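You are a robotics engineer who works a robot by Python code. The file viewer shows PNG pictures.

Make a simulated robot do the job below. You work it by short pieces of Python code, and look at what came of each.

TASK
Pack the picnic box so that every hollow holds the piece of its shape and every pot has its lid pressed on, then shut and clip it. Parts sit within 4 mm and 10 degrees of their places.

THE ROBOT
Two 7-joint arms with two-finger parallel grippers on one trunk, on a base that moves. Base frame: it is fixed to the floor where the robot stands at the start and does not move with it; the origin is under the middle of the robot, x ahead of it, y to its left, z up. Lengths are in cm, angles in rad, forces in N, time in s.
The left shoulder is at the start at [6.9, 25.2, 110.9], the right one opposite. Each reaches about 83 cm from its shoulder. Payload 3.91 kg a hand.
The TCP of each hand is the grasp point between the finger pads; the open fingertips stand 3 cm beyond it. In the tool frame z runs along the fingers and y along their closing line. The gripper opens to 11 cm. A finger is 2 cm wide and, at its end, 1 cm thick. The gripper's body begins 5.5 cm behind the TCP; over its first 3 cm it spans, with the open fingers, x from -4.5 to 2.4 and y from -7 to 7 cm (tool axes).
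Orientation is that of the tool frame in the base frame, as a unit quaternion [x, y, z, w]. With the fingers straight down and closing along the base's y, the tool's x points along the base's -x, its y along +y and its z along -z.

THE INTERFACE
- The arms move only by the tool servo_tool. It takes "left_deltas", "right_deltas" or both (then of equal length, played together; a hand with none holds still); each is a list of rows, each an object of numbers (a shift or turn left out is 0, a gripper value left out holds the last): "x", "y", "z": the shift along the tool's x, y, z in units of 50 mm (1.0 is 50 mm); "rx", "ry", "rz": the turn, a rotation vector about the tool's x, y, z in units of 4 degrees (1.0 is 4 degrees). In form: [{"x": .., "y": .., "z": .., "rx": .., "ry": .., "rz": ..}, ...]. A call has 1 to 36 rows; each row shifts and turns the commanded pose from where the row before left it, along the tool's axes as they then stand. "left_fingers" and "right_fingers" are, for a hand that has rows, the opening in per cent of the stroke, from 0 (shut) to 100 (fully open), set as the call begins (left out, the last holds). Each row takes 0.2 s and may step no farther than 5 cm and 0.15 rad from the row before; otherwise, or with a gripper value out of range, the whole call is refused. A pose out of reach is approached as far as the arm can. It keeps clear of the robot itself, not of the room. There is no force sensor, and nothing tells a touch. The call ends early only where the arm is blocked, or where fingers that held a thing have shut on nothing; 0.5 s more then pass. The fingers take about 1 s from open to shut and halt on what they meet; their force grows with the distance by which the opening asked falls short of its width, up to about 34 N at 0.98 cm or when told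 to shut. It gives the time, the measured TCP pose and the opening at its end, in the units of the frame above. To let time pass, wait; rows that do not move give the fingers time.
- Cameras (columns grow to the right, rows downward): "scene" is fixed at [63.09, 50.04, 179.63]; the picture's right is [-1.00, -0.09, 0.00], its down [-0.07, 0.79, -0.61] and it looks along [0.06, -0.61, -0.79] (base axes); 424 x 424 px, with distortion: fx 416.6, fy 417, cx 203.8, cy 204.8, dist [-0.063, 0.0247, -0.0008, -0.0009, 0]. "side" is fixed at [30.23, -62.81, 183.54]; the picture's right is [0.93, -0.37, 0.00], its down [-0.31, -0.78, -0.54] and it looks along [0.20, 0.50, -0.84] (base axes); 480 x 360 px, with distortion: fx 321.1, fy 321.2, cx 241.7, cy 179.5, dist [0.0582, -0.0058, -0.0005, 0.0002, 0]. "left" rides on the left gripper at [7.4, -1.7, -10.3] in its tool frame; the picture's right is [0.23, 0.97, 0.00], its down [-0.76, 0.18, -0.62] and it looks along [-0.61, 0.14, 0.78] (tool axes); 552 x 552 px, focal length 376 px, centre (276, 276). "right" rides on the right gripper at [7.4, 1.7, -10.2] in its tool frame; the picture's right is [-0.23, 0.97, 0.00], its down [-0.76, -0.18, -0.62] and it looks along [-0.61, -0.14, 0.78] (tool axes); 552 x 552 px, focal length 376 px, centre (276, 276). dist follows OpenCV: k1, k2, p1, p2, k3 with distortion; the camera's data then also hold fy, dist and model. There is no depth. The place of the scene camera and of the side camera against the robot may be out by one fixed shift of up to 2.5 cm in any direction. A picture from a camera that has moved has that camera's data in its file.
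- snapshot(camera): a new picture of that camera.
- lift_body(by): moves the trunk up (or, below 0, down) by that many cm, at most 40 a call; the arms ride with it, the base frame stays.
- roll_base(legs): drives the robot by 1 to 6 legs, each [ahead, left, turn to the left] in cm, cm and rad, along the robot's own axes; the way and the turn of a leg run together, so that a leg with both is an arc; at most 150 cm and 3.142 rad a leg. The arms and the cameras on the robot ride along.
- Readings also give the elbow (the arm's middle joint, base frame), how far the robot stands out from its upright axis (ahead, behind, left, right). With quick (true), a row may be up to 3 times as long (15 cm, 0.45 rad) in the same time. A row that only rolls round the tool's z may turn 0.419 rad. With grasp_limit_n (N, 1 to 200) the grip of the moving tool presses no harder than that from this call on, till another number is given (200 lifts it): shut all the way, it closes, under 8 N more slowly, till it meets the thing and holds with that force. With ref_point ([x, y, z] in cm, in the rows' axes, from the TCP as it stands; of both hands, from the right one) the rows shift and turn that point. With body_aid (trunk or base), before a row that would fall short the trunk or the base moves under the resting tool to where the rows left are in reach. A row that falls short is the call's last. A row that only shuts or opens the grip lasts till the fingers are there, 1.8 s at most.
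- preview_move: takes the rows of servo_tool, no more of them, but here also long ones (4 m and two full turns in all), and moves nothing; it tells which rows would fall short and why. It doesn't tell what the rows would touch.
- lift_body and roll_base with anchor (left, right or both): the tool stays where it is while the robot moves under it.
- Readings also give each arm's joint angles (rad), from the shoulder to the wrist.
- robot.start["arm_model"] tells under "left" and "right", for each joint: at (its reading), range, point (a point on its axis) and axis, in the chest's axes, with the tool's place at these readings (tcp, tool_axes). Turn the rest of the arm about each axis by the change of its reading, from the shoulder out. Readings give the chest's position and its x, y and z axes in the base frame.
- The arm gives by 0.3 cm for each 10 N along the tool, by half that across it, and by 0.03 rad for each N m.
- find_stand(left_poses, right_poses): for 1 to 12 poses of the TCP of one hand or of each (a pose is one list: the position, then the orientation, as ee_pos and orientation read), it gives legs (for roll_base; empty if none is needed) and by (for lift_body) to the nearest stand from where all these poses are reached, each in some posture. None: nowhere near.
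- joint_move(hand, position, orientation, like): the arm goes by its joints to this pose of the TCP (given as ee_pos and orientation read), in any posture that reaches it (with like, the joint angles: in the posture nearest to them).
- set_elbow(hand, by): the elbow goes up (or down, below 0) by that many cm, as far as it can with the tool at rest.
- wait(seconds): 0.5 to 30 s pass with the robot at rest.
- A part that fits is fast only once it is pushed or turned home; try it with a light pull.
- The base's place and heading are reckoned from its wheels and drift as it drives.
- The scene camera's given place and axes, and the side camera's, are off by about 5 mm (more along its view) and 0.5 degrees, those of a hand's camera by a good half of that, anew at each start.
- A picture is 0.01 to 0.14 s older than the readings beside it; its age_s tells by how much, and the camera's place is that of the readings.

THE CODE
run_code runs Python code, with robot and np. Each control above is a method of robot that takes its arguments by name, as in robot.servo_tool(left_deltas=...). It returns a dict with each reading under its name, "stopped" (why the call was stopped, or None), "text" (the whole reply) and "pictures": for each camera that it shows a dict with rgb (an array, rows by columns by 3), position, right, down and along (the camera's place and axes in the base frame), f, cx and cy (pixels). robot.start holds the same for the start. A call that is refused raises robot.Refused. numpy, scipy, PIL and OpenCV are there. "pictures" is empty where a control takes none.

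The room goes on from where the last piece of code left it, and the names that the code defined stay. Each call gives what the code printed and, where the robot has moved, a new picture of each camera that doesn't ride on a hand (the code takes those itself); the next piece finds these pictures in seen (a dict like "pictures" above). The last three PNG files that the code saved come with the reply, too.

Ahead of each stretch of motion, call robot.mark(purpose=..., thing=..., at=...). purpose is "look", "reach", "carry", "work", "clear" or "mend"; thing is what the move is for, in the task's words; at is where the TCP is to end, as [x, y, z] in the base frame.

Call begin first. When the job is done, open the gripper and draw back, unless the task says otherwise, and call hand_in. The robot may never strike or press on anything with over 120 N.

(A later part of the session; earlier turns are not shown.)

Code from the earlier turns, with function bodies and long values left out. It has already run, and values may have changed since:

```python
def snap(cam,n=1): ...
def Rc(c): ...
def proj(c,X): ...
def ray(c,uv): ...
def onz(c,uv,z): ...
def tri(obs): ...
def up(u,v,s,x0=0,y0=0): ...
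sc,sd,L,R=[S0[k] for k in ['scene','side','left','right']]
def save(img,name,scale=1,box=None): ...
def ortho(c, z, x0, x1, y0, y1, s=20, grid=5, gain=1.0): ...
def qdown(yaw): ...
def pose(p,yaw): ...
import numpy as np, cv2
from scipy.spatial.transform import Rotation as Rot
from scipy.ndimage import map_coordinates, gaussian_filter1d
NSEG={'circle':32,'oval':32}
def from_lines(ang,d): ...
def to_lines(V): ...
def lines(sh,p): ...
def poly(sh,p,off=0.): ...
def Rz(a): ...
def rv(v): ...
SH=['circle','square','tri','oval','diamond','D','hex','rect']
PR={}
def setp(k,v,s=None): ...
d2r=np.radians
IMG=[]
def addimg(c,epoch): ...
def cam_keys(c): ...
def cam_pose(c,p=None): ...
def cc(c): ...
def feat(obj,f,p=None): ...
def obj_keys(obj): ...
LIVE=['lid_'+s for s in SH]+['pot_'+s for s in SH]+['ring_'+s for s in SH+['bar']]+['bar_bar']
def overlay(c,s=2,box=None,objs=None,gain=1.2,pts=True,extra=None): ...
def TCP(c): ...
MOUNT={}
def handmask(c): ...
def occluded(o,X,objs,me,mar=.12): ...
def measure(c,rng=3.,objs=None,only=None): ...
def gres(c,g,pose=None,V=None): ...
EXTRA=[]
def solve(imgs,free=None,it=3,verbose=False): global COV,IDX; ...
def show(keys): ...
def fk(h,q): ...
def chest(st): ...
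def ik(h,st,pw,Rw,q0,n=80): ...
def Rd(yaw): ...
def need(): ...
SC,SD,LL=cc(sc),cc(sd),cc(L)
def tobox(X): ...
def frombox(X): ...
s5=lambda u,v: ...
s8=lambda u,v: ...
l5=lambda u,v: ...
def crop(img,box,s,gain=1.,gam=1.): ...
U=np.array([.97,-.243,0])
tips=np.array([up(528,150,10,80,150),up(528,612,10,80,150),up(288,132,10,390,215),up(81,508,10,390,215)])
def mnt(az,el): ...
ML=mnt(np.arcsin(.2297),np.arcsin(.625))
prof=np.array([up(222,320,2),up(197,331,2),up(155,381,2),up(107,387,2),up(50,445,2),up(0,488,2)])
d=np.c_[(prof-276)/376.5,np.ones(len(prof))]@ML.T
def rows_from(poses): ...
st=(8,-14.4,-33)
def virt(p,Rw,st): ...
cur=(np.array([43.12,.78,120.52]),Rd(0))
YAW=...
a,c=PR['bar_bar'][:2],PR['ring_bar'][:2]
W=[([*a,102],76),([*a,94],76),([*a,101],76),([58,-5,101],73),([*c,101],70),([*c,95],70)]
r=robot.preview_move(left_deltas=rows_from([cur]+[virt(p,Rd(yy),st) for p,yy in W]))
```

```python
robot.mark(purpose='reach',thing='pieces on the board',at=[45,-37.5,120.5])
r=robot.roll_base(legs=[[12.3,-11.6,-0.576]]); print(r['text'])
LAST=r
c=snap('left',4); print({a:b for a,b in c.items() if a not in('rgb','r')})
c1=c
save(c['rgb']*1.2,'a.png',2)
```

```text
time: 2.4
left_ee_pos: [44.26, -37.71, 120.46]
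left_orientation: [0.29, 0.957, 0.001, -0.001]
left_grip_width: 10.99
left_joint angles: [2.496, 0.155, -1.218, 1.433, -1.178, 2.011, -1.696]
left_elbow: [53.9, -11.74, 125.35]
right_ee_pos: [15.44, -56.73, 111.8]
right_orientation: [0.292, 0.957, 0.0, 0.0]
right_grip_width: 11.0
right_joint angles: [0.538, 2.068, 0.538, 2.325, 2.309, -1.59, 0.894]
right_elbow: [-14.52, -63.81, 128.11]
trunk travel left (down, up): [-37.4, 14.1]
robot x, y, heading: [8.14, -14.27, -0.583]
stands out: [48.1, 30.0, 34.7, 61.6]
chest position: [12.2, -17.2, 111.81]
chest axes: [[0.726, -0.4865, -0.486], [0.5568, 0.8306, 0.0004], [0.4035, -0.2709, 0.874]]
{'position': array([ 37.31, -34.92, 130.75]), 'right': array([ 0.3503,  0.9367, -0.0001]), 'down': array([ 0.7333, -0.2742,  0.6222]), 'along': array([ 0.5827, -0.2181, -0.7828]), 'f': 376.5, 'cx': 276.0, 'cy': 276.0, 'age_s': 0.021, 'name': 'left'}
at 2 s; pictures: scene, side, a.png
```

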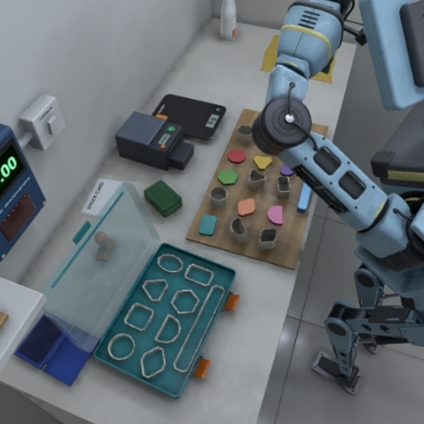

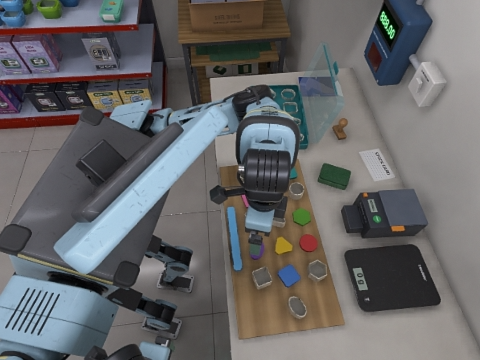

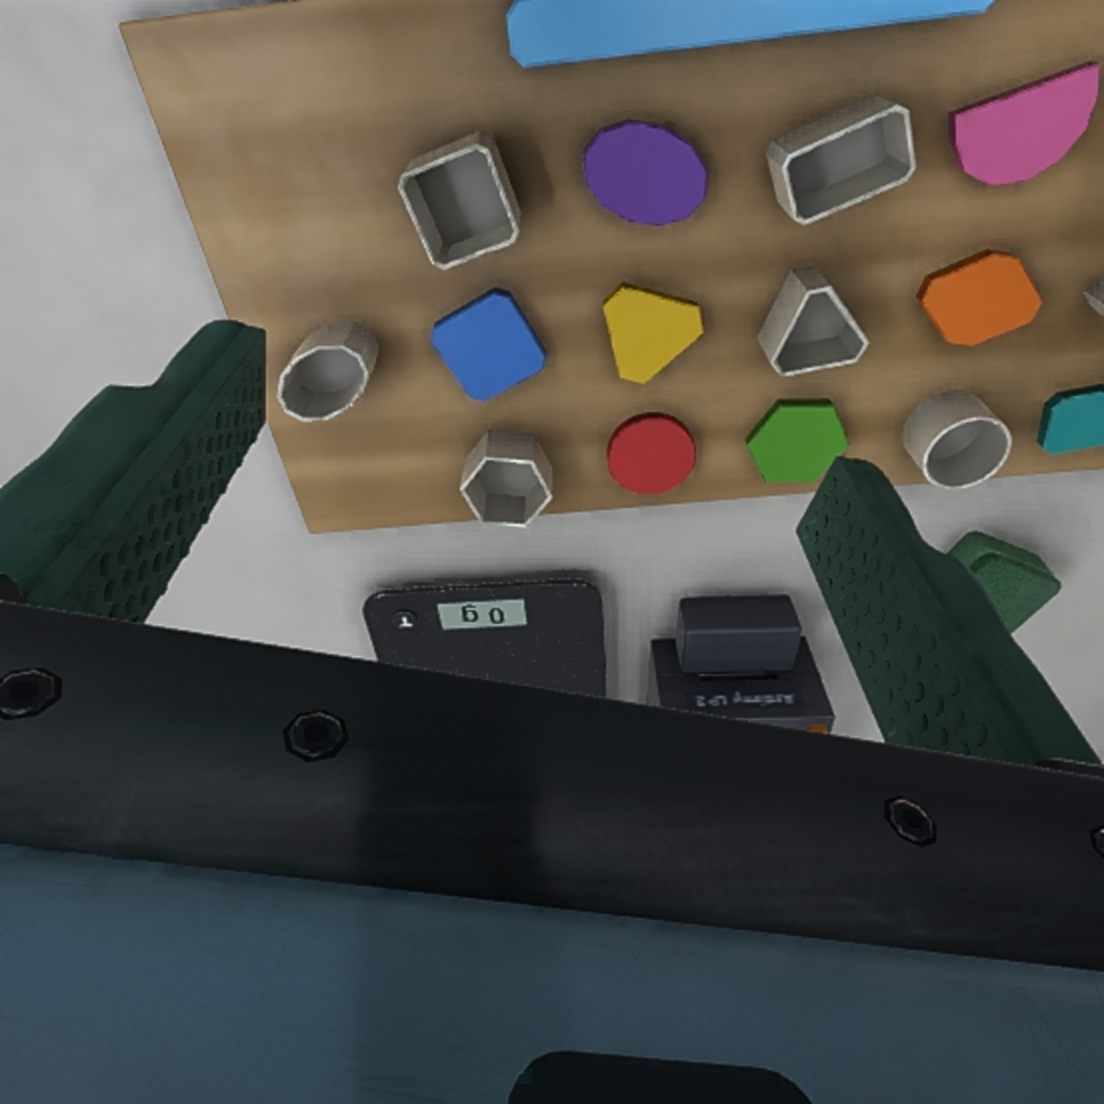

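```python
NSEG['oval']=12
def addimg(c,epoch):
    c['id']=len(IMG); c['epoch']=epoch; c['R0']=Rc(c); IMG.append(c)
    if c['name'] in('left','right'): setp('img%d'%c['id'],np.zeros(6),[.002]*3+[.07]*3)
    return c
for k in('img2','img3'): setp(k,np.zeros(6),[.002]*3+[.07]*3)
setp('ep0',[0,0,0],[1.5,1.5,.03])
setp('ftip',[.95,3,0],[.1,.06,.05])
def tipres():
    m=PR['cam_left']; o=MOUNT['left'][0]+ML@m[3:]; Rw=ML@rv(m[:3]); hw,z,g=PR['ftip']; w=5.495+g
    Q=(np.array([[hw,-w,z],[-hw,-w,z],[hw,w,z],[-hw,w,z]])-o)@Rw
    return ((Q[:,:2]/Q[:,2:]*376.5+276-tips)/.5).ravel()
EXTRA[:]=[(['cam_left','ftip'],tipres)]
c1['w']=10.99; addimg(c1,1)
for rng,cv_ in((10,4),(6,3),(4,2),(3,1.5),(2.5,1),(2,.7),(2,.6)):
    measure(c1,rng)
    if rng<3:
        for c in IMG[:4]: measure(c,2)
    solve.c=cv_; solve(IMG); print([round(c['rms'],2) for c in IMG])
show(sorted(PR))
save(overlay(c1,3,(100,0,552,280)),'a.png')
save(np.hstack([ortho(cc(c1),PR['zb'][0]+PR['hl'][0],42,51,-38,-29,60,gain=1.4),ortho(cc(c1),PR['zb'][0]+PR['hl'][0],57,66,-42,-33,60,gain=1.4),ortho(cc(c1),PR['zb'][0]+PR['hp'][0],61.5,70.5,-25.5,-16.5,60,gain=1.4)]),'b.png')
```

```text
Traceback (most recent call last):
  File "code16", line 20, in <module>
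    solve.c=cv_; solve(IMG); print([round(c['rms'],2) for c in IMG])
                 ~~~~~^^^^^
  File "code9", line 135, in solve
    V,ixo,Vs=cache[key]; r=gres(c,g,pose,V); rs.append(r)
                           ~~~~^^^^^^^^^^^^
  File "code9", line 108, in gres
    return c['f']*(N[g['k']]*g['d']).sum(1)/g['d'][:,2]
                   ~^^^^^^^^
IndexError: index 12 is out of bounds for axis 0 with size 12
at 2 s; pictures: none, as the robot has not moved
```

```python
for c in IMG[:4]: measure(c,2)
for rng,cv_ in((10,4),(6,3),(4,2),(3,1.5),(2.5,1),(2,.7),(2,.6)):
    measure(c1,rng)
    if rng<3:
        for c in IMG[:4]: measure(c,2)
    solve.c=cv_; solve(IMG); print([round(c['rms'],2) for c in IMG])
show(sorted(PR))
save(overlay(c1,3,(100,0,552,280)),'a.png')
save(np.hstack([ortho(cc(c1),PR['zb'][0]+PR['hl'][0],42,51,-38,-29,60,gain=1.4),ortho(cc(c1),PR['zb'][0]+PR['hl'][0],57,66,-42,-33,60,gain=1.4),ortho(cc(c1),PR['zb'][0]+PR['hp'][0],61.5,70.5,-25.5,-16.5,60,gain=1.4)]),'b.png')
```

```text
[0.14, 0.16, 0.12, 0.14, 0.16]
[0.14, 0.16, 0.12, 0.14, 0.15]
[0.14, 0.16, 0.12, 0.14, 0.15]
[0.14, 0.16, 0.11, 0.13, 0.15]
[0.14, 0.16, 0.11, 0.13, 0.15]
[0.14, 0.16, 0.11, 0.14, 0.14]
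[0.14, 0.16, 0.11, 0.14, 0.14]
bar_bar [ 41.69 -28.11 -14.39] +- [0.11 0.1  0.16]
cam_left [ 0.14  0.34 -0.21 -0.19 -0.13  0.46] +- [0.14 0.12 0.08 0.04 0.05 0.12]
cam_right [-0.06  0.13 -0.07 -0.13 -0.01 -0.42] +- [0.17 0.18 0.14 0.19 0.15 0.15]
cam_scene [ 0.23 -0.31  0.63  0.09  0.11 -0.05] +- [0.16 0.17 0.15 0.42 0.44 0.62]
cam_side [ 0.28  0.04 -0.18  0.07  0.12  0.14] +- [0.16 0.22 0.19 0.42 0.44 0.61]
ep0 [ 0.17 -0.1  -0.28] +- [0.15 0.21 0.17]
ftip [0.95 2.99 0.  ] +- [0.01 0.06 0.04]
hb [1.77] +- [0.04]
hl [0.78] +- [0.02]
hp [3.29] +- [0.04]
img2 [ 0.04  0.06 -0.    0.02  0.   -0.03] +- [0.1  0.1  0.1  0.07 0.07 0.06]
img3 [ 0.01 -0.01  0.02 -0.02 -0.    0.02] +- [0.11 0.11 0.11 0.07 0.07 0.07]
img4 [ 0.   -0.05  0.    0.    0.    0.01] +- [0.1  0.1  0.11 0.07 0.07 0.06]
lid_D [ 51.06 -16.91 179.18] +- [0.13 0.13 0.33]
lid_circle [ 61.65 -37.66  -0.  ] +- [0.17 0.11 0.06]
lid_diamond [ 58.48 -18.86 -30.44] +- [0.15 0.13 0.54]
lid_hex [ 63.84 -29.26  40.02] +- [0.18 0.11 0.93]
lid_oval [ 46.63 -33.77  51.7 ] +- [0.12 0.1  0.58]
lid_rect [ 68.17 -12.39  82.11] +- [0.2  0.16 0.62]
lid_square [ 51.99 -44.12   9.93] +- [0.13 0.12 0.58]
lid_tri [ 54.13 -35.7   85.06] +- [0.14 0.1  0.52]
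ol [0.29] +- [0.01]
op [-0.08] +- [0.]
or [0.31] +- [0.01]
pot_D [ 60.77 -10.42 199.81] +- [0.17 0.16 1.01]
pot_circle [ 66.   -20.82   0.  ] +- [0.18 0.13 0.06]
pot_diamond [ 53.1   -8.49 -43.01] +- [0.14 0.16 0.67]
pot_hex [ 59.49 -46.05  33.86] +- [0.16 0.13 1.08]
pot_oval [ 49.8  -52.52 105.14] +- [0.13 0.15 0.86]
pot_rect [ 48.77 -25.35  93.8 ] +- [0.12 0.1  0.39]
pot_square [ 44.44 -42.19  -0.38] +- [0.11 0.11 0.45]
pot_tri [ 56.24 -27.67  52.57] +- [0.14 0.1  0.61]
ring_D [ 74.02  16.47 -18.76] +- [0.25 0.29 0.83]
ring_bar [ 67.48  14.76 -19.83] +- [0.22 0.28 0.23]
ring_circle [ 83.78  20.81 -19.  ] +- [0.3  0.32 0.06]
ring_diamond [ 76.66  23.37 -19.26] +- [0.27 0.33 1.11]
ring_hex [ 71.63   9.46 -19.21] +- [0.23 0.26 1.17]
ring_oval [ 76.23  -0.08 -20.36] +- [0.24 0.22 1.25]
ring_rect [ 69.13   2.53 -20.08] +- [0.21 0.22 0.73]
ring_square [ 81.25  13.86 -20.05] +- [0.28 0.29 2.48]
ring_tri [ 78.75   6.89 -19.82] +- [0.26 0.25 1.38]
s_D [3.41 2.84] +- [0.03 0.02]
s_bar [1.19 9.89 0.5 ] +- [0.01 0.06 0.04]
s_circle [2.34] +- [0.01]
s_diamond [0.63 1.99 2.06 2.82] +- [0.01 0.01 0.02 0.03]
s_hex [2.32] +- [0.01]
s_oval [2.76 1.83] +- [0.02 0.01]
s_rect [2.68 1.58 0.38] +- [0.02 0.01 0.03]
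s_square [2.18 0.41] +- [0.01 0.03]
s_tri [1.73 2.53] +- [0.01 0.02]
shift [-0.45 -0.73 -1.32] +- [0.44 0.44 0.54]
zb [90.54] +- [0.23]
zr [91.84] +- [0.23]
at 2 s; pictures: a.png, b.png
```

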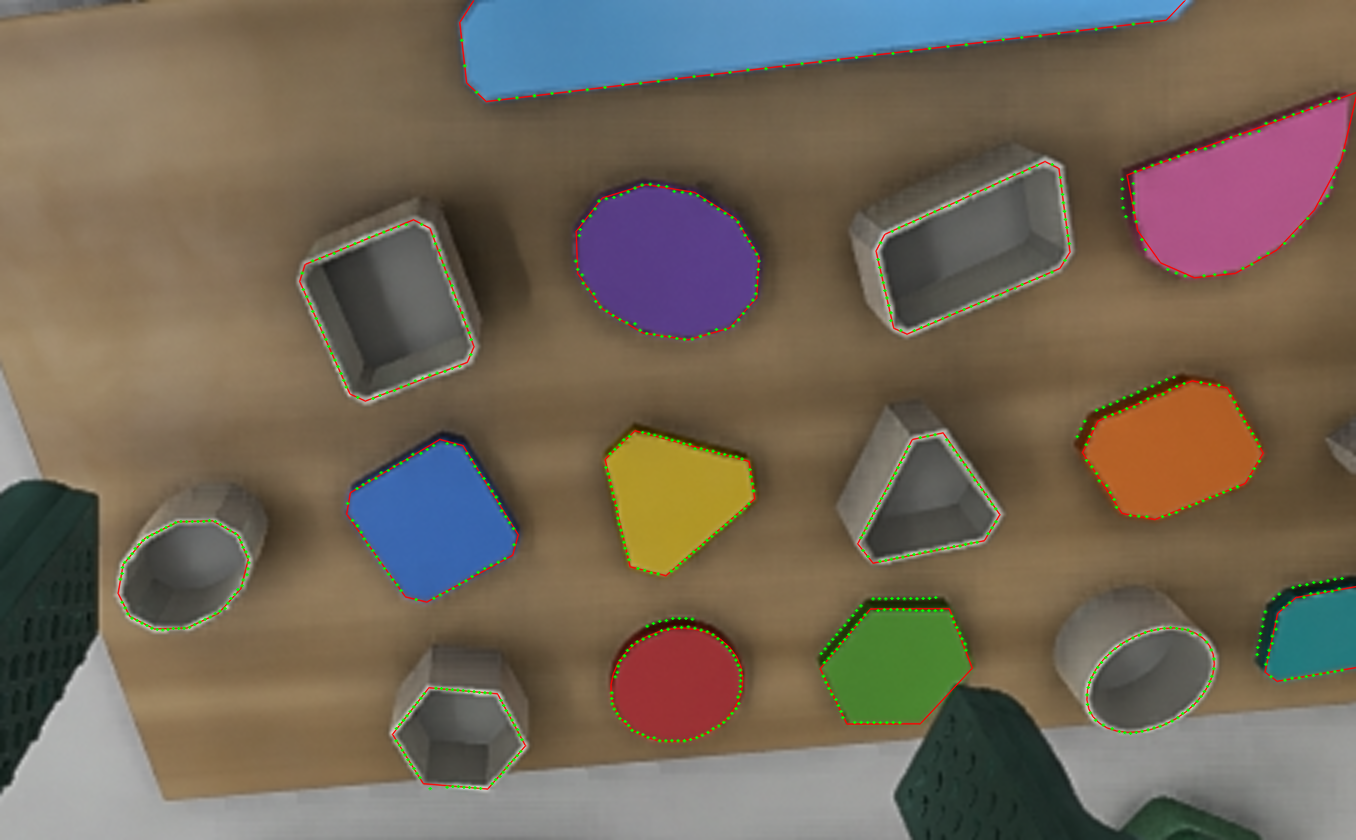

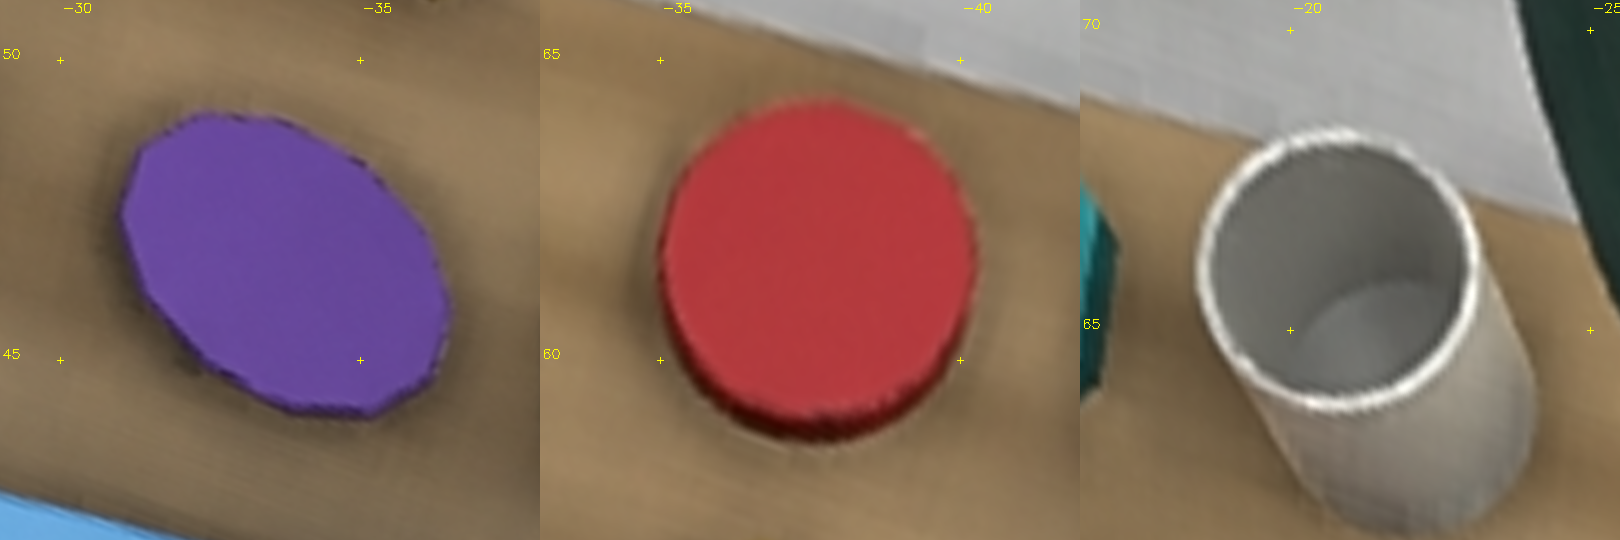

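```python
SC,SD,LL=cc(sc),cc(sd),cc(L)
BA=PR['ring_bar'][2]; BC=np.r_[np.mean([PR['ring_'+s][:2] for s in('circle','square','oval','diamond','hex','rect')],0),0]
BC=frombox([-1.8,tobox([*PR['ring_bar'][:2],0])[1],0]); print(BC)
for s in SH+['bar']: print(s,tobox([*PR['ring_'+s][:2],0]).round(2))
def profile(c,A,B,n=200):
    X=np.array([frombox(np.array(A)+(np.array(B)-np.array(A))*t) for t in np.linspace(0,1,n)]); uv=proj(c,X).astype(np.float32)[None]
    return cv2.remap(c['rgb'].astype(np.float32),uv[...,0],uv[...,1],cv2.INTER_CUBIC)[0]
def section(c,bs,a0=-12.5,a1=-4.5,z0=89.5,z1=94,s=80):
    # back-projection of the picture into the (a,z) plane, averaged along b
    A,Z=np.meshgrid(a0+(np.arange(int((a1-a0)*s))+.5)/s,z1-(np.arange(int((z1-z0)*s))+.5)/s); acc=0
    for b in bs:
        X=np.stack([A,np.full_like(A,b),Z],-1)@Rz(BA).T+BC; uv=proj(c,X).astype(np.float32)
        acc=acc+cv2.remap(c['rgb'].astype(np.float32),uv[...,0],uv[...,1],cv2.INTER_CUBIC)
    im=np.ascontiguousarray(np.clip(acc/len(bs)*1.5,0,255).astype(np.uint8))
    for a in np.arange(np.ceil(a0),a1):
        for z in np.arange(np.ceil(z0),z1):
            cv2.drawMarker(im,(int((a-a0)*s),int((z1-z)*s)),(255,255,0),0,5,1)
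        cv2.putText(im,'%g'%a,(int((a-a0)*s)-8,12),0,.4,(255,0,0),1)
    for z in np.arange(np.ceil(z0),z1): cv2.putText(im,'%g'%z,(0,int((z1-z)*s)+4),0,.4,(255,0,0),1)
    return im
bs=np.linspace(-4,4,33); ims=[section(c,bs) for c in(LL,SC,SD)]
save(np.vstack([np.hstack(ims[:2]),np.hstack([ims[2],(ims[0].astype(float)+ims[1])/2])]),'a.png')
```

```text
[74.71065417 12.15326962  0.        ]
circle [ 5.59 11.21  0.  ]
square [5.57 3.82 0.  ]
tri [ 5.59 -3.58  0.  ]
oval [  5.58 -10.99   0.  ]
diamond [-1.97 11.21  0.  ]
D [-2.11  3.82  0.  ]
hex [-1.99 -3.58  0.  ]
rect [ -1.99 -10.95   0.  ]
bar [-7.69 -0.    0.  ]
at 2 s; pictures: a.png
```

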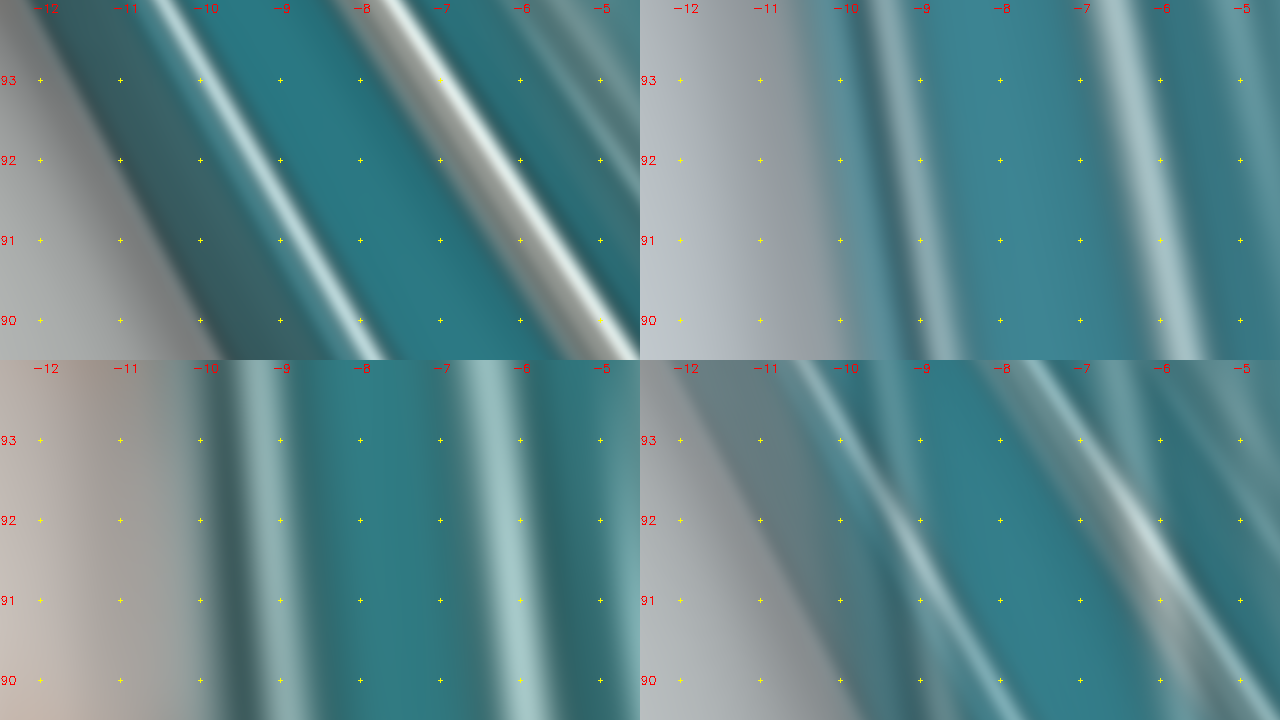

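```python
def toolpose(c):
    o,Rw=cam_pose(c); m=PR['cam_left']; Rt=Rw@(ML@rv(m[:3])).T
    return o-Rt@(MOUNT['left'][0]+ML@m[3:]),Rt
def readpose(r): return np.array(r['left_ee_pos']),Rot.from_quat(r['left_orientation']).as_matrix()
def yawof(Rt): return np.degrees(np.arctan2(-Rt[0,1],Rt[1,1]))
def pstr(P_): return '%s yaw %.2f tilt %s'%(P_[0].round(2),yawof(P_[1]),np.degrees(P_[1][:2,2]).round(2))
def path(start,vias,Rend,v=4.2,w=7.5,rad=3.,acc=1.5,vend=None,turn=(0,1)):
    # rounded polyline; turning spread over the share 'turn' of the length; v in cm per row, w in degrees per row
    Q=[np.array(start[0],float)]+[np.array(q,float) for q in vias]; pts=[Q[0]]
    rads=rad if np.ndim(rad) else [rad]*(len(Q)-2)
    for i in range(1,len(Q)-1):
        a,b=Q[i-1]-Q[i],Q[i+1]-Q[i]; la,lb=np.linalg.norm(a),np.linalg.norm(b)
        A=Q[i]+a/la*min(rads[i-1],la*(1 if i==1 else .5)); B=Q[i]+b/lb*min(rads[i-1],lb*(1 if i==len(Q)-2 else .5))
        for t in np.linspace(0,1,12): pts.append((1-t)**2*A+2*t*(1-t)*Q[i]+t*t*B)
    pts=np.array(pts+[Q[-1]]); s=np.r_[0,np.cumsum(np.linalg.norm(np.diff(pts,axis=0),axis=1)+1e-9)]; Lg=s[-1]
    N=600; ss=np.linspace(0,Lg,N); X=np.stack([np.interp(ss,s,pts[:,i]) for i in range(3)],1); ds=Lg/(N-1)
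    rvv=Rot.from_matrix(Rend@start[1].T).as_rotvec(); ang=np.degrees(np.linalg.norm(rvv))
    u=np.clip((ss/Lg-turn[0])/(turn[1]-turn[0]),0,1); f=.6*u+.4*(3*u*u-2*u**3)
    T=gaussian_filter1d(np.gradient(X,ds,axis=0),4,axis=0,mode='nearest'); kap=np.linalg.norm(np.gradient(T,ds,axis=0),axis=1)
    vm=np.minimum(np.minimum(v,w/np.maximum(ang*np.gradient(f,ds),1e-9)),np.sqrt(1.6*acc/np.maximum(kap,1e-6)))
    vm[0]=vm[-1]=min(.05,vm.min())
    for i in range(1,N): vm[i]=min(vm[i],np.sqrt(vm[i-1]**2+2*acc*ds))
    for i in range(N-2,-1,-1): vm[i]=min(vm[i],np.sqrt(vm[i+1]**2+2*(vend or acc*.7)*ds))
    t=np.r_[0,np.cumsum(2*ds/(vm[1:]+vm[:-1]))]; n=max(1,int(np.ceil(t[-1]))); tt=np.linspace(0,t[-1],n+1)
    return [(np.array([np.interp(x,t,X[:,i]) for i in range(3)]),rv(rvv*np.interp(x,t,f))@start[1]) for x in tt]
LOG=[]
def run(poses,fingers=None,check=True,**kw):
    global POSE,LAST
    rows=rows_from(poses); assert len(rows)<=36,len(rows)
    if check:
        pv=robot.preview_move(left_deltas=rows)
        if 'every row is in reach' not in pv['text']: raise RuntimeError(pv['text'])
    if fingers is not None: kw['left_fingers']=float(np.clip(fingers/11*100,0,100))
    r=robot.servo_tool(left_deltas=rows,**kw); LAST=r; POSE=poses[-1]; rp=readpose(r); LOG.append((poses,r))
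    print('rows',len(rows),'t',r['time'],'stop',r['stopped'],'w',r['left_grip_width'],'| aim',pstr(POSE),'| read-aim',(rp[0]-POSE[0]).round(2),np.degrees(Rot.from_matrix(rp[1]@POSE[1].T).as_rotvec()).round(2))
    if r['stopped']: print(r['text']); raise RuntimeError('stopped')
    return r
def grip(w,n=1,**kw): return run([POSE]*(n+1),fingers=w,check=False,**kw)
def look(masks=None,skip=(),adopt=True,n=3):
    global POSE
    c=snap('left',n); c['w']=LAST['left_grip_width']; c['skip']=list(skip); c['read']=readpose(LAST); c['aim']=POSE; addimg(c,1)
    if masks: c['masks']=masks(c) if callable(masks) else masks
    me='img%d'%c['id']
    for rng,cv_ in((9,4),(5,2),(3,1)):
        measure(c,rng); solve.c=cv_; solve([c],free=lambda k:k==me)
    for i in range(2):
        measure(c,2.5); solve.c=.7; solve(IMG,it=2)
    tp=toolpose(c); print('img',c['id'],'seen',pstr(tp),'| seen-aim',(tp[0]-POSE[0]).round(2),np.degrees(Rot.from_matrix(tp[1]@POSE[1].T).as_rotvec()).round(2),'res %.2f'%c['rms'],'n',sum(len(g['k']) for g in c['obs']))
    if adopt: POSE=tp
    return c
POSE=toolpose(c1); print(pstr(POSE),pstr(readpose(LAST)))
b=PR['bar_bar']; yb=np.degrees(b[2])+90
zg=PR['zb'][0]+1.8-.65+3
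robot.mark(purpose='reach',thing='blue bar',at=[float(b[0]),float(b[1]),float(zg)])
r=run(path(POSE,[[b[0],b[1],zg+8],[b[0],b[1],zg+4]],Rd(yb)),fingers=4.4)
print(r['text'])
c=look()
save(overlay(c,2,(0,0,552,390)),'a.png')
show(['cam_left','zb','hb','hl','hp','bar_bar','s_bar','img%d'%c['id']])
```

```text
[ 44.38 -37.61 120.47] yaw -33.78 tilt [-0.15  0.07] [ 44.26 -37.71 120.46] yaw -33.72 tilt [-0.08  0.14]
rows 17 t 6.1 stop None w 4.43 | aim [ 41.69 -28.11  98.69] yaw 75.61 tilt [-0.  0.] | read-aim [-0.11 -0.   -0.12] [ 0.07 -0.09  0.17]
time: 6.1
left_ee_pos: [41.58, -28.11, 98.57]
left_orientation: [-0.614, 0.789, 0.0, 0.001]
left_grip_width: 4.43
left_joint angles: [2.506, 0.464, -1.766, 2.196, -1.255, 1.36, 0.433]
left_elbow: [58.12, -2.75, 123.13]
right_ee_pos: [15.43, -56.7, 111.83]
right_orientation: [0.292, 0.957, 0.0, 0.0]
right_grip_width: 11.0
right_joint angles: [0.538, 2.068, 0.538, 2.325, 2.309, -1.59, 0.894]
right_elbow: [-14.48, -64.33, 127.96]
left joints allow a turn about the tool's z of: [3.491, -2.793]
trunk travel left (down, up): [-37.4, 14.1]
robot x, y, heading: [8.15, -14.28, -0.585]
stands out: [43.2, 30.0, 43.9, 61.6]
chest position: [12.21, -17.17, 111.81]
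chest axes: [[0.7259, -0.4869, -0.4858], [0.557, 0.8305, 0.0], [0.4034, -0.2706, 0.8741]]
img 5 seen [ 41.56 -28.17  98.6 ] yaw 75.55 tilt [ 0.24 -0.18] | seen-aim [-0.13 -0.06 -0.09] [-0.18 -0.24 -0.06] res 0.19 n 173
cam_left [ 0.05  0.28 -0.25 -0.17 -0.15  0.39] +- [0.11 0.11 0.08 0.03 0.05 0.1 ]
zb [90.47] +- [0.15]
hb [1.87] +- [0.03]
hl [0.79] +- [0.02]
hp [3.33] +- [0.03]
bar_bar [ 41.63 -28.03 -14.38] +- [0.06 0.07 0.13]
s_bar [1.22 9.93 0.51] +- [0.01 0.04 0.03]
img5 [ 0.05 -0.11 -0.04  0.03 -0.02  0.03] +- [0.1  0.1  0.09 0.06 0.06 0.06]
at 6 s; pictures: scene, side, a.png
```

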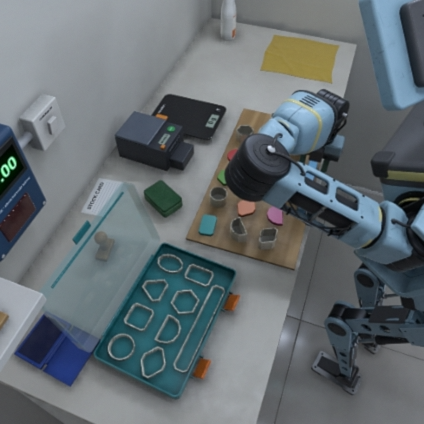

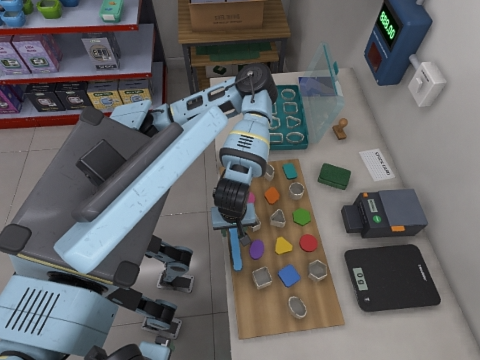

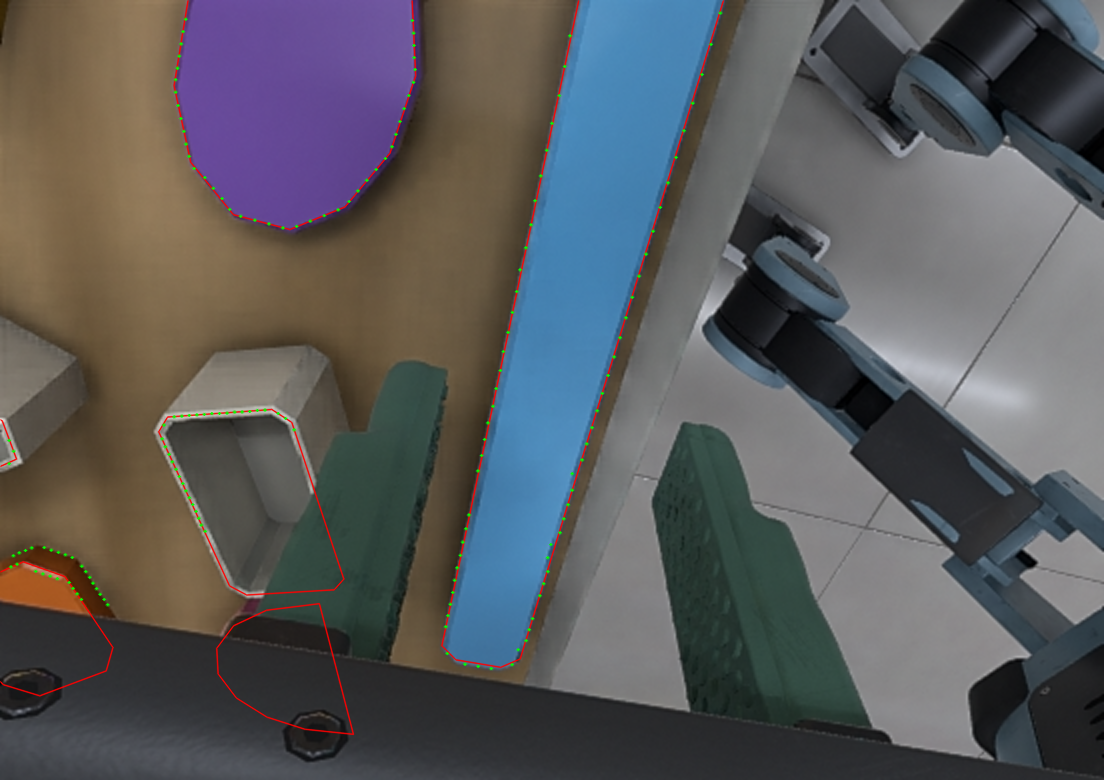

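```python
b=PR['bar_bar']; yb=np.degrees(b[2])+90
zg=PR['zb'][0]+1.22+3
run(path(POSE,[[b[0],b[1],zg]],Rd(yb)))
grip(0,grasp_limit_n=25)
c=look(skip=['bar_bar'],adopt=False)
save(overlay(c,2,(0,0,552,390)),'a.png')
```

```text
rows 4 t 7.4 stop None w 4.43 | aim [ 41.63 -28.03  94.69] yaw 75.62 tilt [-0. -0.] | read-aim [-0.11  0.19 -0.01] [ 0.07 -0.09  0.16]
rows 1 t 8.3 stop None w 2.34 | aim [ 41.63 -28.03  94.69] yaw 75.62 tilt [-0. -0.] | read-aim [-0.12  0.19 -0.02] [-0.05  0.25  0.16]
img 6 seen [ 41.59 -28.01  94.73] yaw 75.64 tilt [-0.23 -0.13] | seen-aim [-0.04  0.02  0.04] [-0.13  0.23  0.02] res 0.09 n 86
at 8 s; pictures: scene, side, a.png
```

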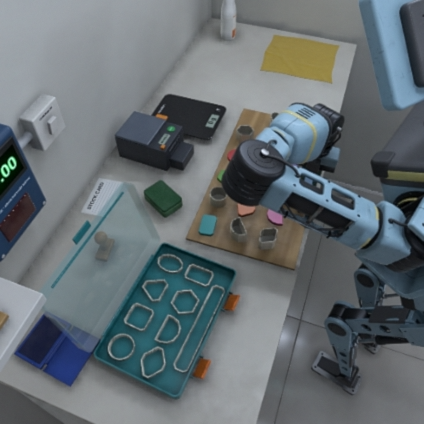

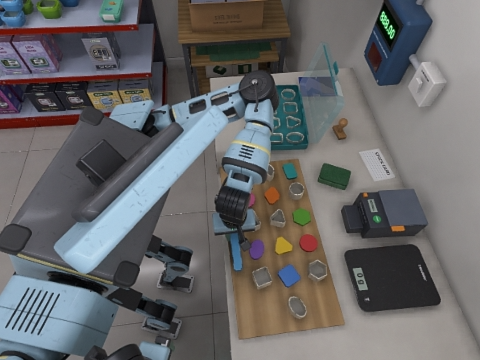

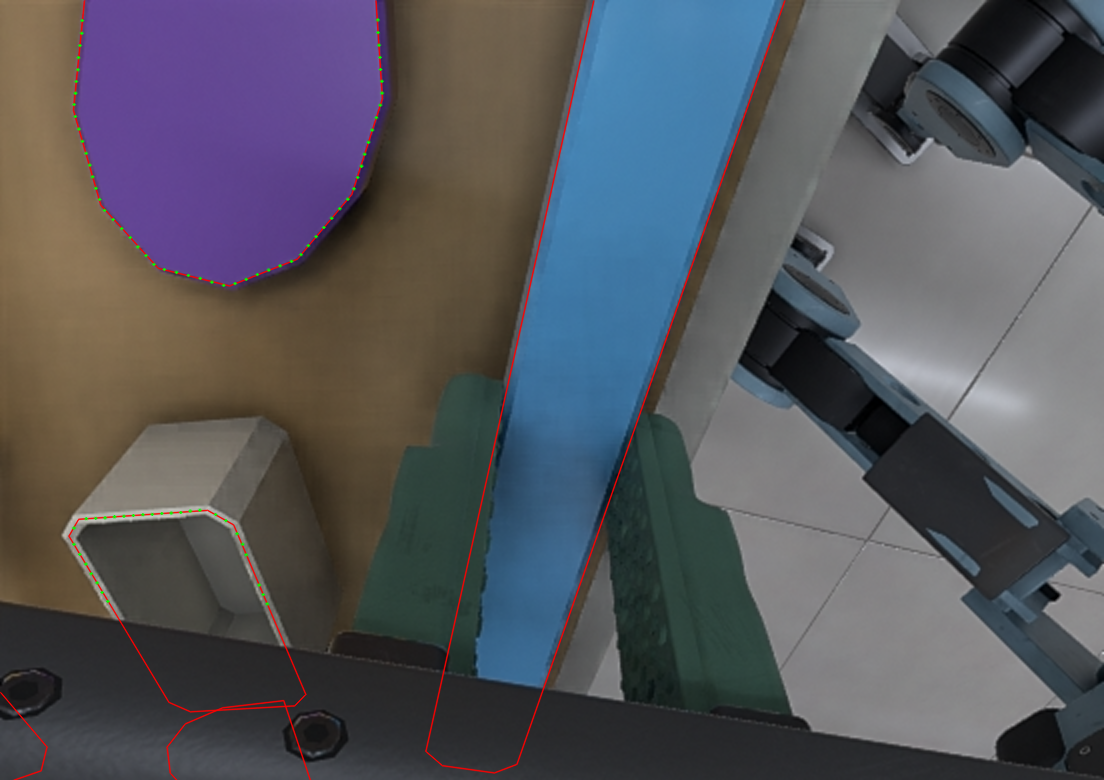

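```python
HELD=None
def held_pts(z=0.,H=None,off=None):
    H=H or HELD; sh=H['sh']; V=poly(sh,PR['s_'+sh],(0 if sh=='bar' else PR['ol'][0]) if off is None else off)
    return np.c_[V,np.full(len(V),z)]@H['R'].T+H['p']
def take(obj,tp):
    global HELD
    q=PR[obj]; z=feat(obj,'top')[0,2]
    HELD=dict(sh=obj.split('_')[1],p=tp[1].T@(np.r_[q[:2],z]-tp[0]),R=tp[1].T@Rz(q[2]),h=1.9 if 'bar' in obj else .8); LIVE.remove(obj)
def heldmask(c):
    m=PR['cam_left']; o=MOUNT['left'][0]+ML@m[3:]; Rw=ML@rv(m[:3])
    Q=(np.r_[held_pts(.1),held_pts(-HELD['h'])]-o)@Rw; uv=Q[:,:2]/Q[:,2:]*376.5+276
    uv=np.concatenate([uv+d for d in([5,0],[-5,0],[0,5],[0,-5])])
    return [cv2.convexHull(uv.astype(np.float32))[:,0]]
def heldworld(tp,z=0.): return held_pts(z)@tp[1].T+tp[0]
take('bar_bar',toolpose(c)); HELD['p'][1]=0; print(HELD)
g=PR['ring_bar']; yg=np.degrees(g[2])+90
robot.mark(purpose='carry',thing='blue bar',at=[float(g[0]),float(g[1]),95.3])
run(path(POSE,[[*POSE[0][:2],101.5],[g[0],g[1],101.5],[g[0],g[1],98.2]],Rd(yg),rad=[4,3]))
c=look(masks=heldmask)
save(overlay(c,2,(0,0,552,390),extra=[heldworld(POSE)]),'a.png')
show(['cam_left','zb','zr','or','ring_bar','ring_hex','img%d'%c['id']])
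```

```text
{'sh': 'bar', 'p': array([0.00446807, 0.        , 2.28107491]), 'R': array([[ 0.00043965, -0.99999499,  0.00313612],
       [-0.99999433, -0.00042918,  0.00333928],
       [-0.00333792, -0.00313757, -0.99998951]]), 'h': 1.9}
rows 18 t 12.4 stop None w 2.33 | aim [67.38 14.87 98.2 ] yaw 70.18 tilt [-0. -0.] | read-aim [-0.14  0.23  0.09] [0.22 0.29 0.03]
img 7 seen [67.29 15.03 98.25] yaw 70.17 tilt [-0.33  0.07] | seen-aim [-0.09  0.16  0.05] [ 0.07  0.33 -0.01] res 0.15 n 169
cam_left [ 0.04  0.38 -0.23 -0.2  -0.15  0.35] +- [0.09 0.09 0.07 0.03 0.04 0.09]
zb [90.58] +- [0.11]
zr [91.94] +- [0.11]
or [0.33] +- [0.01]
ring_bar [ 67.42  14.88 -19.9 ] +- [0.07 0.1  0.14]
ring_hex [ 71.5    9.59 -19.74] +- [0.07 0.08 0.32]
img7 [-0.01  0.04  0.04  0.   -0.01 -0.05] +- [0.1  0.1  0.09 0.06 0.06 0.05]
at 12 s; pictures: scene, side, a.png
```

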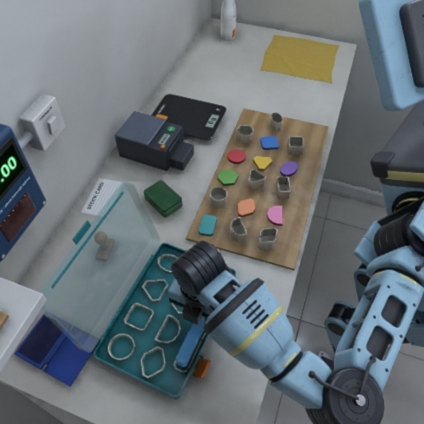

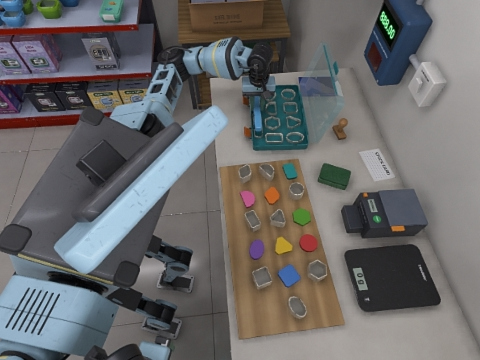

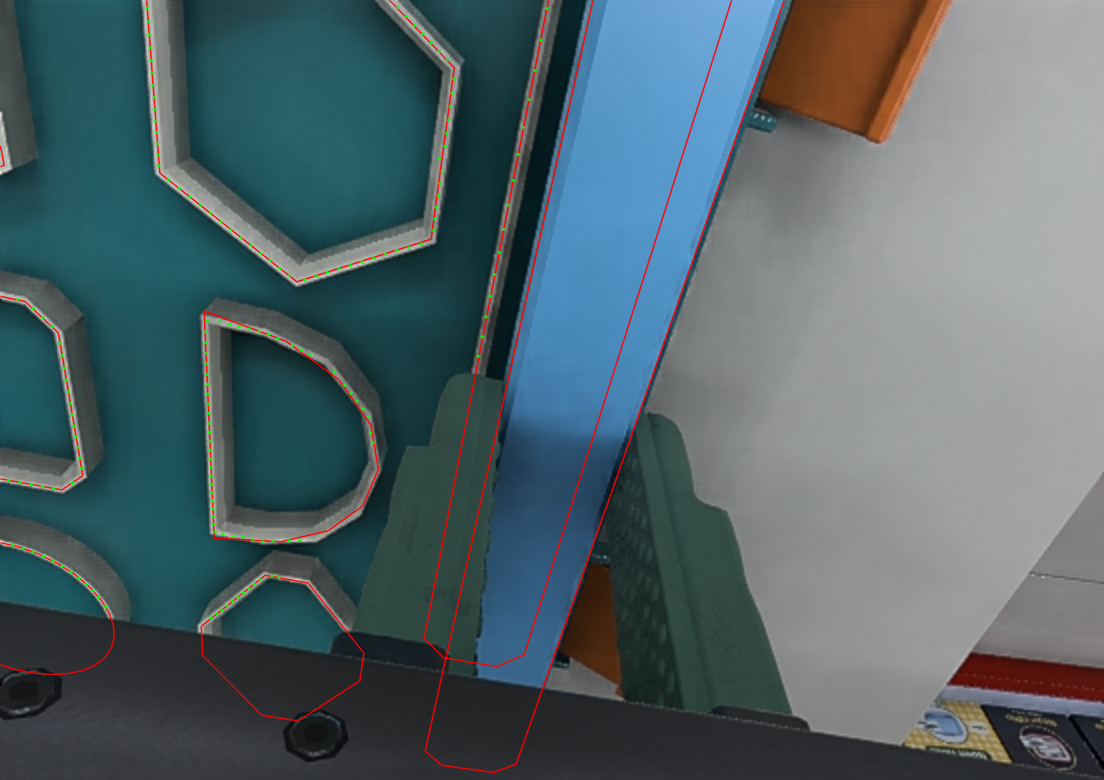

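```python
_lines=lines
def lines(sh,p):
    if sh=='D':
        H=np.array(p).reshape(4,2); return to_lines(np.r_[H,[[-p[0],0]],H[::-1]*[1,-1]])
    return _lines(sh,p)
a_,b_=PR['s_D']; t=np.pi/2+np.arange(4)*np.pi/8
setp('s_D',np.c_[a_/2+a_*np.cos(t),b_*np.sin(t)].ravel(),.3)
for i in range(3):
    for k in IMG: measure(k,3 if i<2 else 2.5,only=['lid_D','pot_D','ring_D'])
    solve(IMG,it=2)
show(['s_D','ring_D','pot_D','lid_D','zb','zr','ring_bar']); POSE=toolpose(c); print(pstr(POSE))
BA=PR['ring_bar'][2]
for s in SH+['bar']: print(s,tobox([*PR['ring_'+s][:2],0]).round(2))
f1,f2=snap('scene',6),snap('side',6)
for f in(f1,f2): f['epoch']=0; f['R0']=Rc(f); f['id']=-1
save(np.hstack([overlay(f1,12,(165,315,215,385),objs=['ring_bar'],extra=[heldworld(POSE)]),overlay(f2,12,(235,80,285,150),objs=['ring_bar'],extra=[heldworld(POSE)])]),'a.png')
save(overlay(c,4,(70,100,300,320),extra=[heldworld(POSE)]),'b.png')
```

```text
s_D [ 1.69  2.69  0.71  2.67 -0.49  2.31 -1.36  1.33] +- [0.02 0.02 0.09 0.02 0.05 0.03 0.04 0.05]
ring_D [ 73.93  16.57 -19.98] +- [0.08 0.09 0.24]
pot_D [ 60.65 -10.35 199.49] +- [0.06 0.07 0.97]
lid_D [ 50.95 -16.86 179.32] +- [0.05 0.06 0.33]
zb [90.58] +- [0.11]
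zr [91.96] +- [0.11]
ring_bar [ 67.42  14.87 -19.91] +- [0.07 0.1  0.15]
[67.3  15.03 98.23] yaw 70.16 tilt [-0.32  0.07]
circle [ 5.45 11.25  0.  ]
square [5.44 3.87 0.  ]
tri [ 5.47 -3.52  0.  ]
oval [  5.47 -10.93   0.  ]
diamond [-2.12 11.27  0.  ]
D [-2.24  3.89  0.  ]
hex [-2.16 -3.51  0.  ]
rect [ -2.11 -10.9    0.  ]
bar [-7.78  0.07  0.  ]
at 12 s; pictures: a.png, b.png
```

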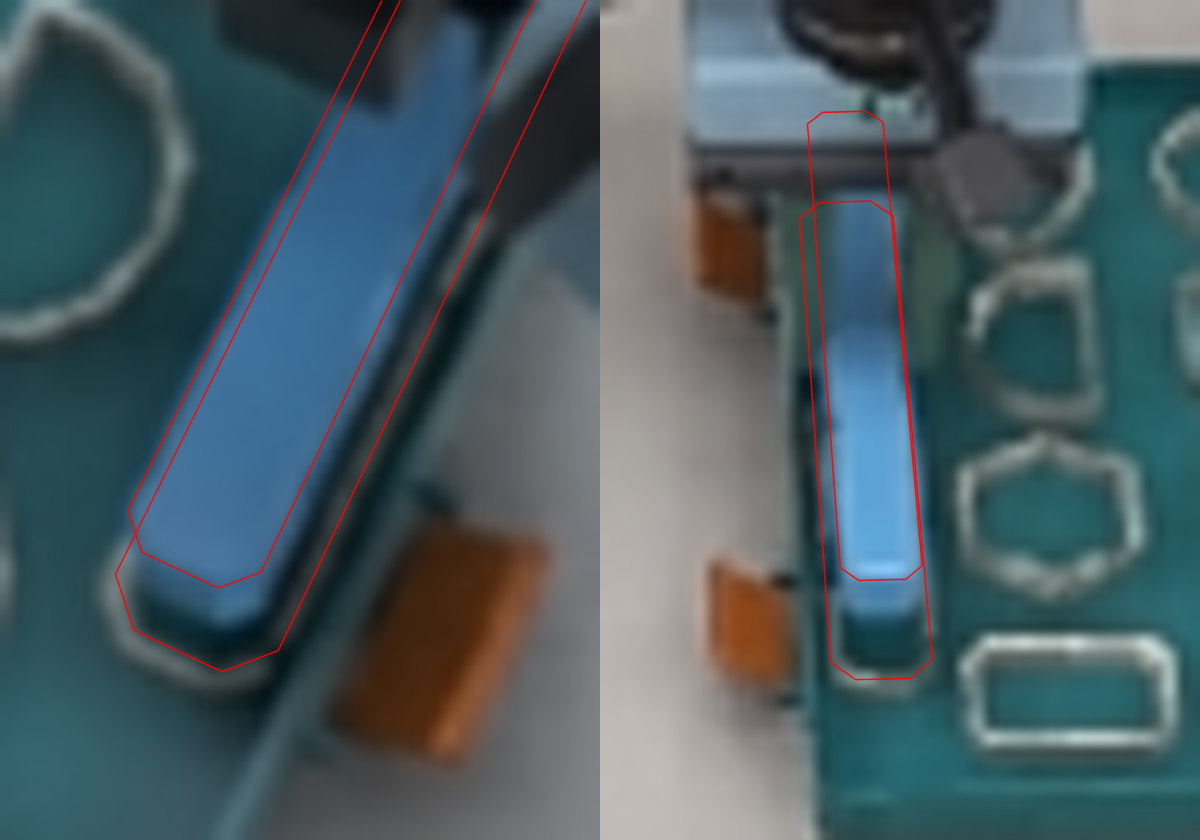

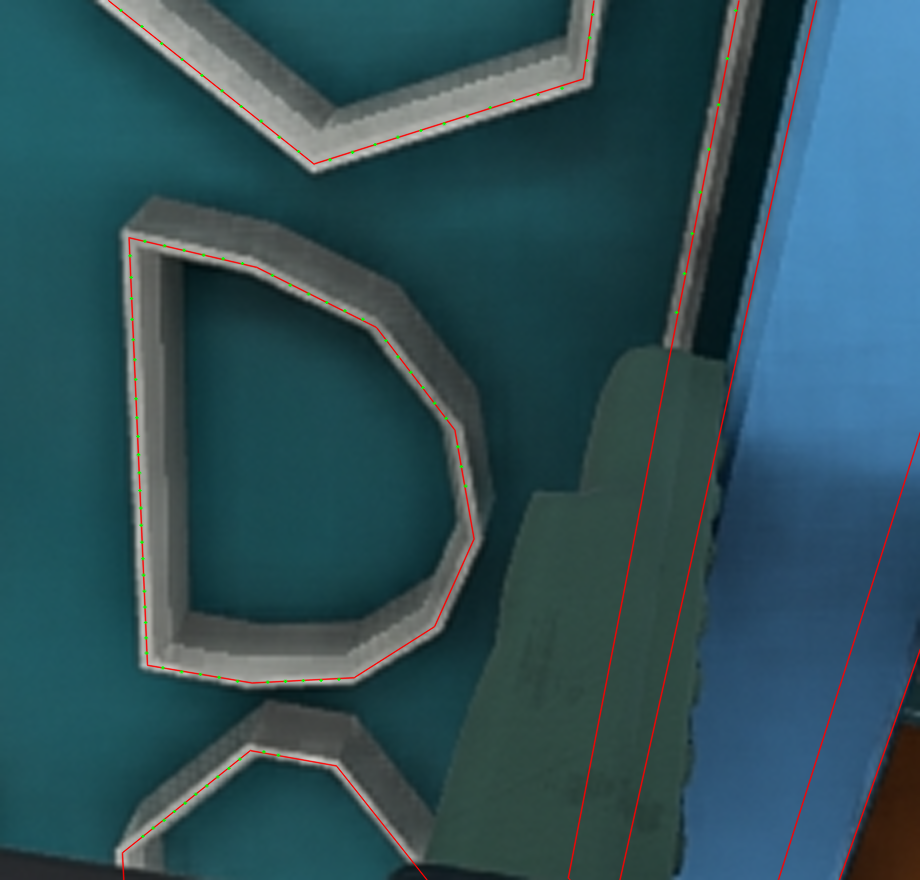

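```python
print(f1['position'],sc['position'],f2['position'],sd['position'])
save(np.hstack([overlay(sc,12,(165,315,215,385),objs=['ring_bar']),overlay(sd,12,(235,80,285,150),objs=['ring_bar'])]),'a.png')
save(np.hstack([overlay(L,12,(260,245,310,290),objs=['ring_bar']),overlay(L,12,(355,295,405,340),objs=['ring_bar'])]),'b.png')
```

```text
[ 63.09  50.04 179.63] [ 63.09  50.04 179.63] [ 30.23 -62.81 183.54] [ 30.23 -62.81 183.54]
at 12 s; pictures: a.png, b.png
```

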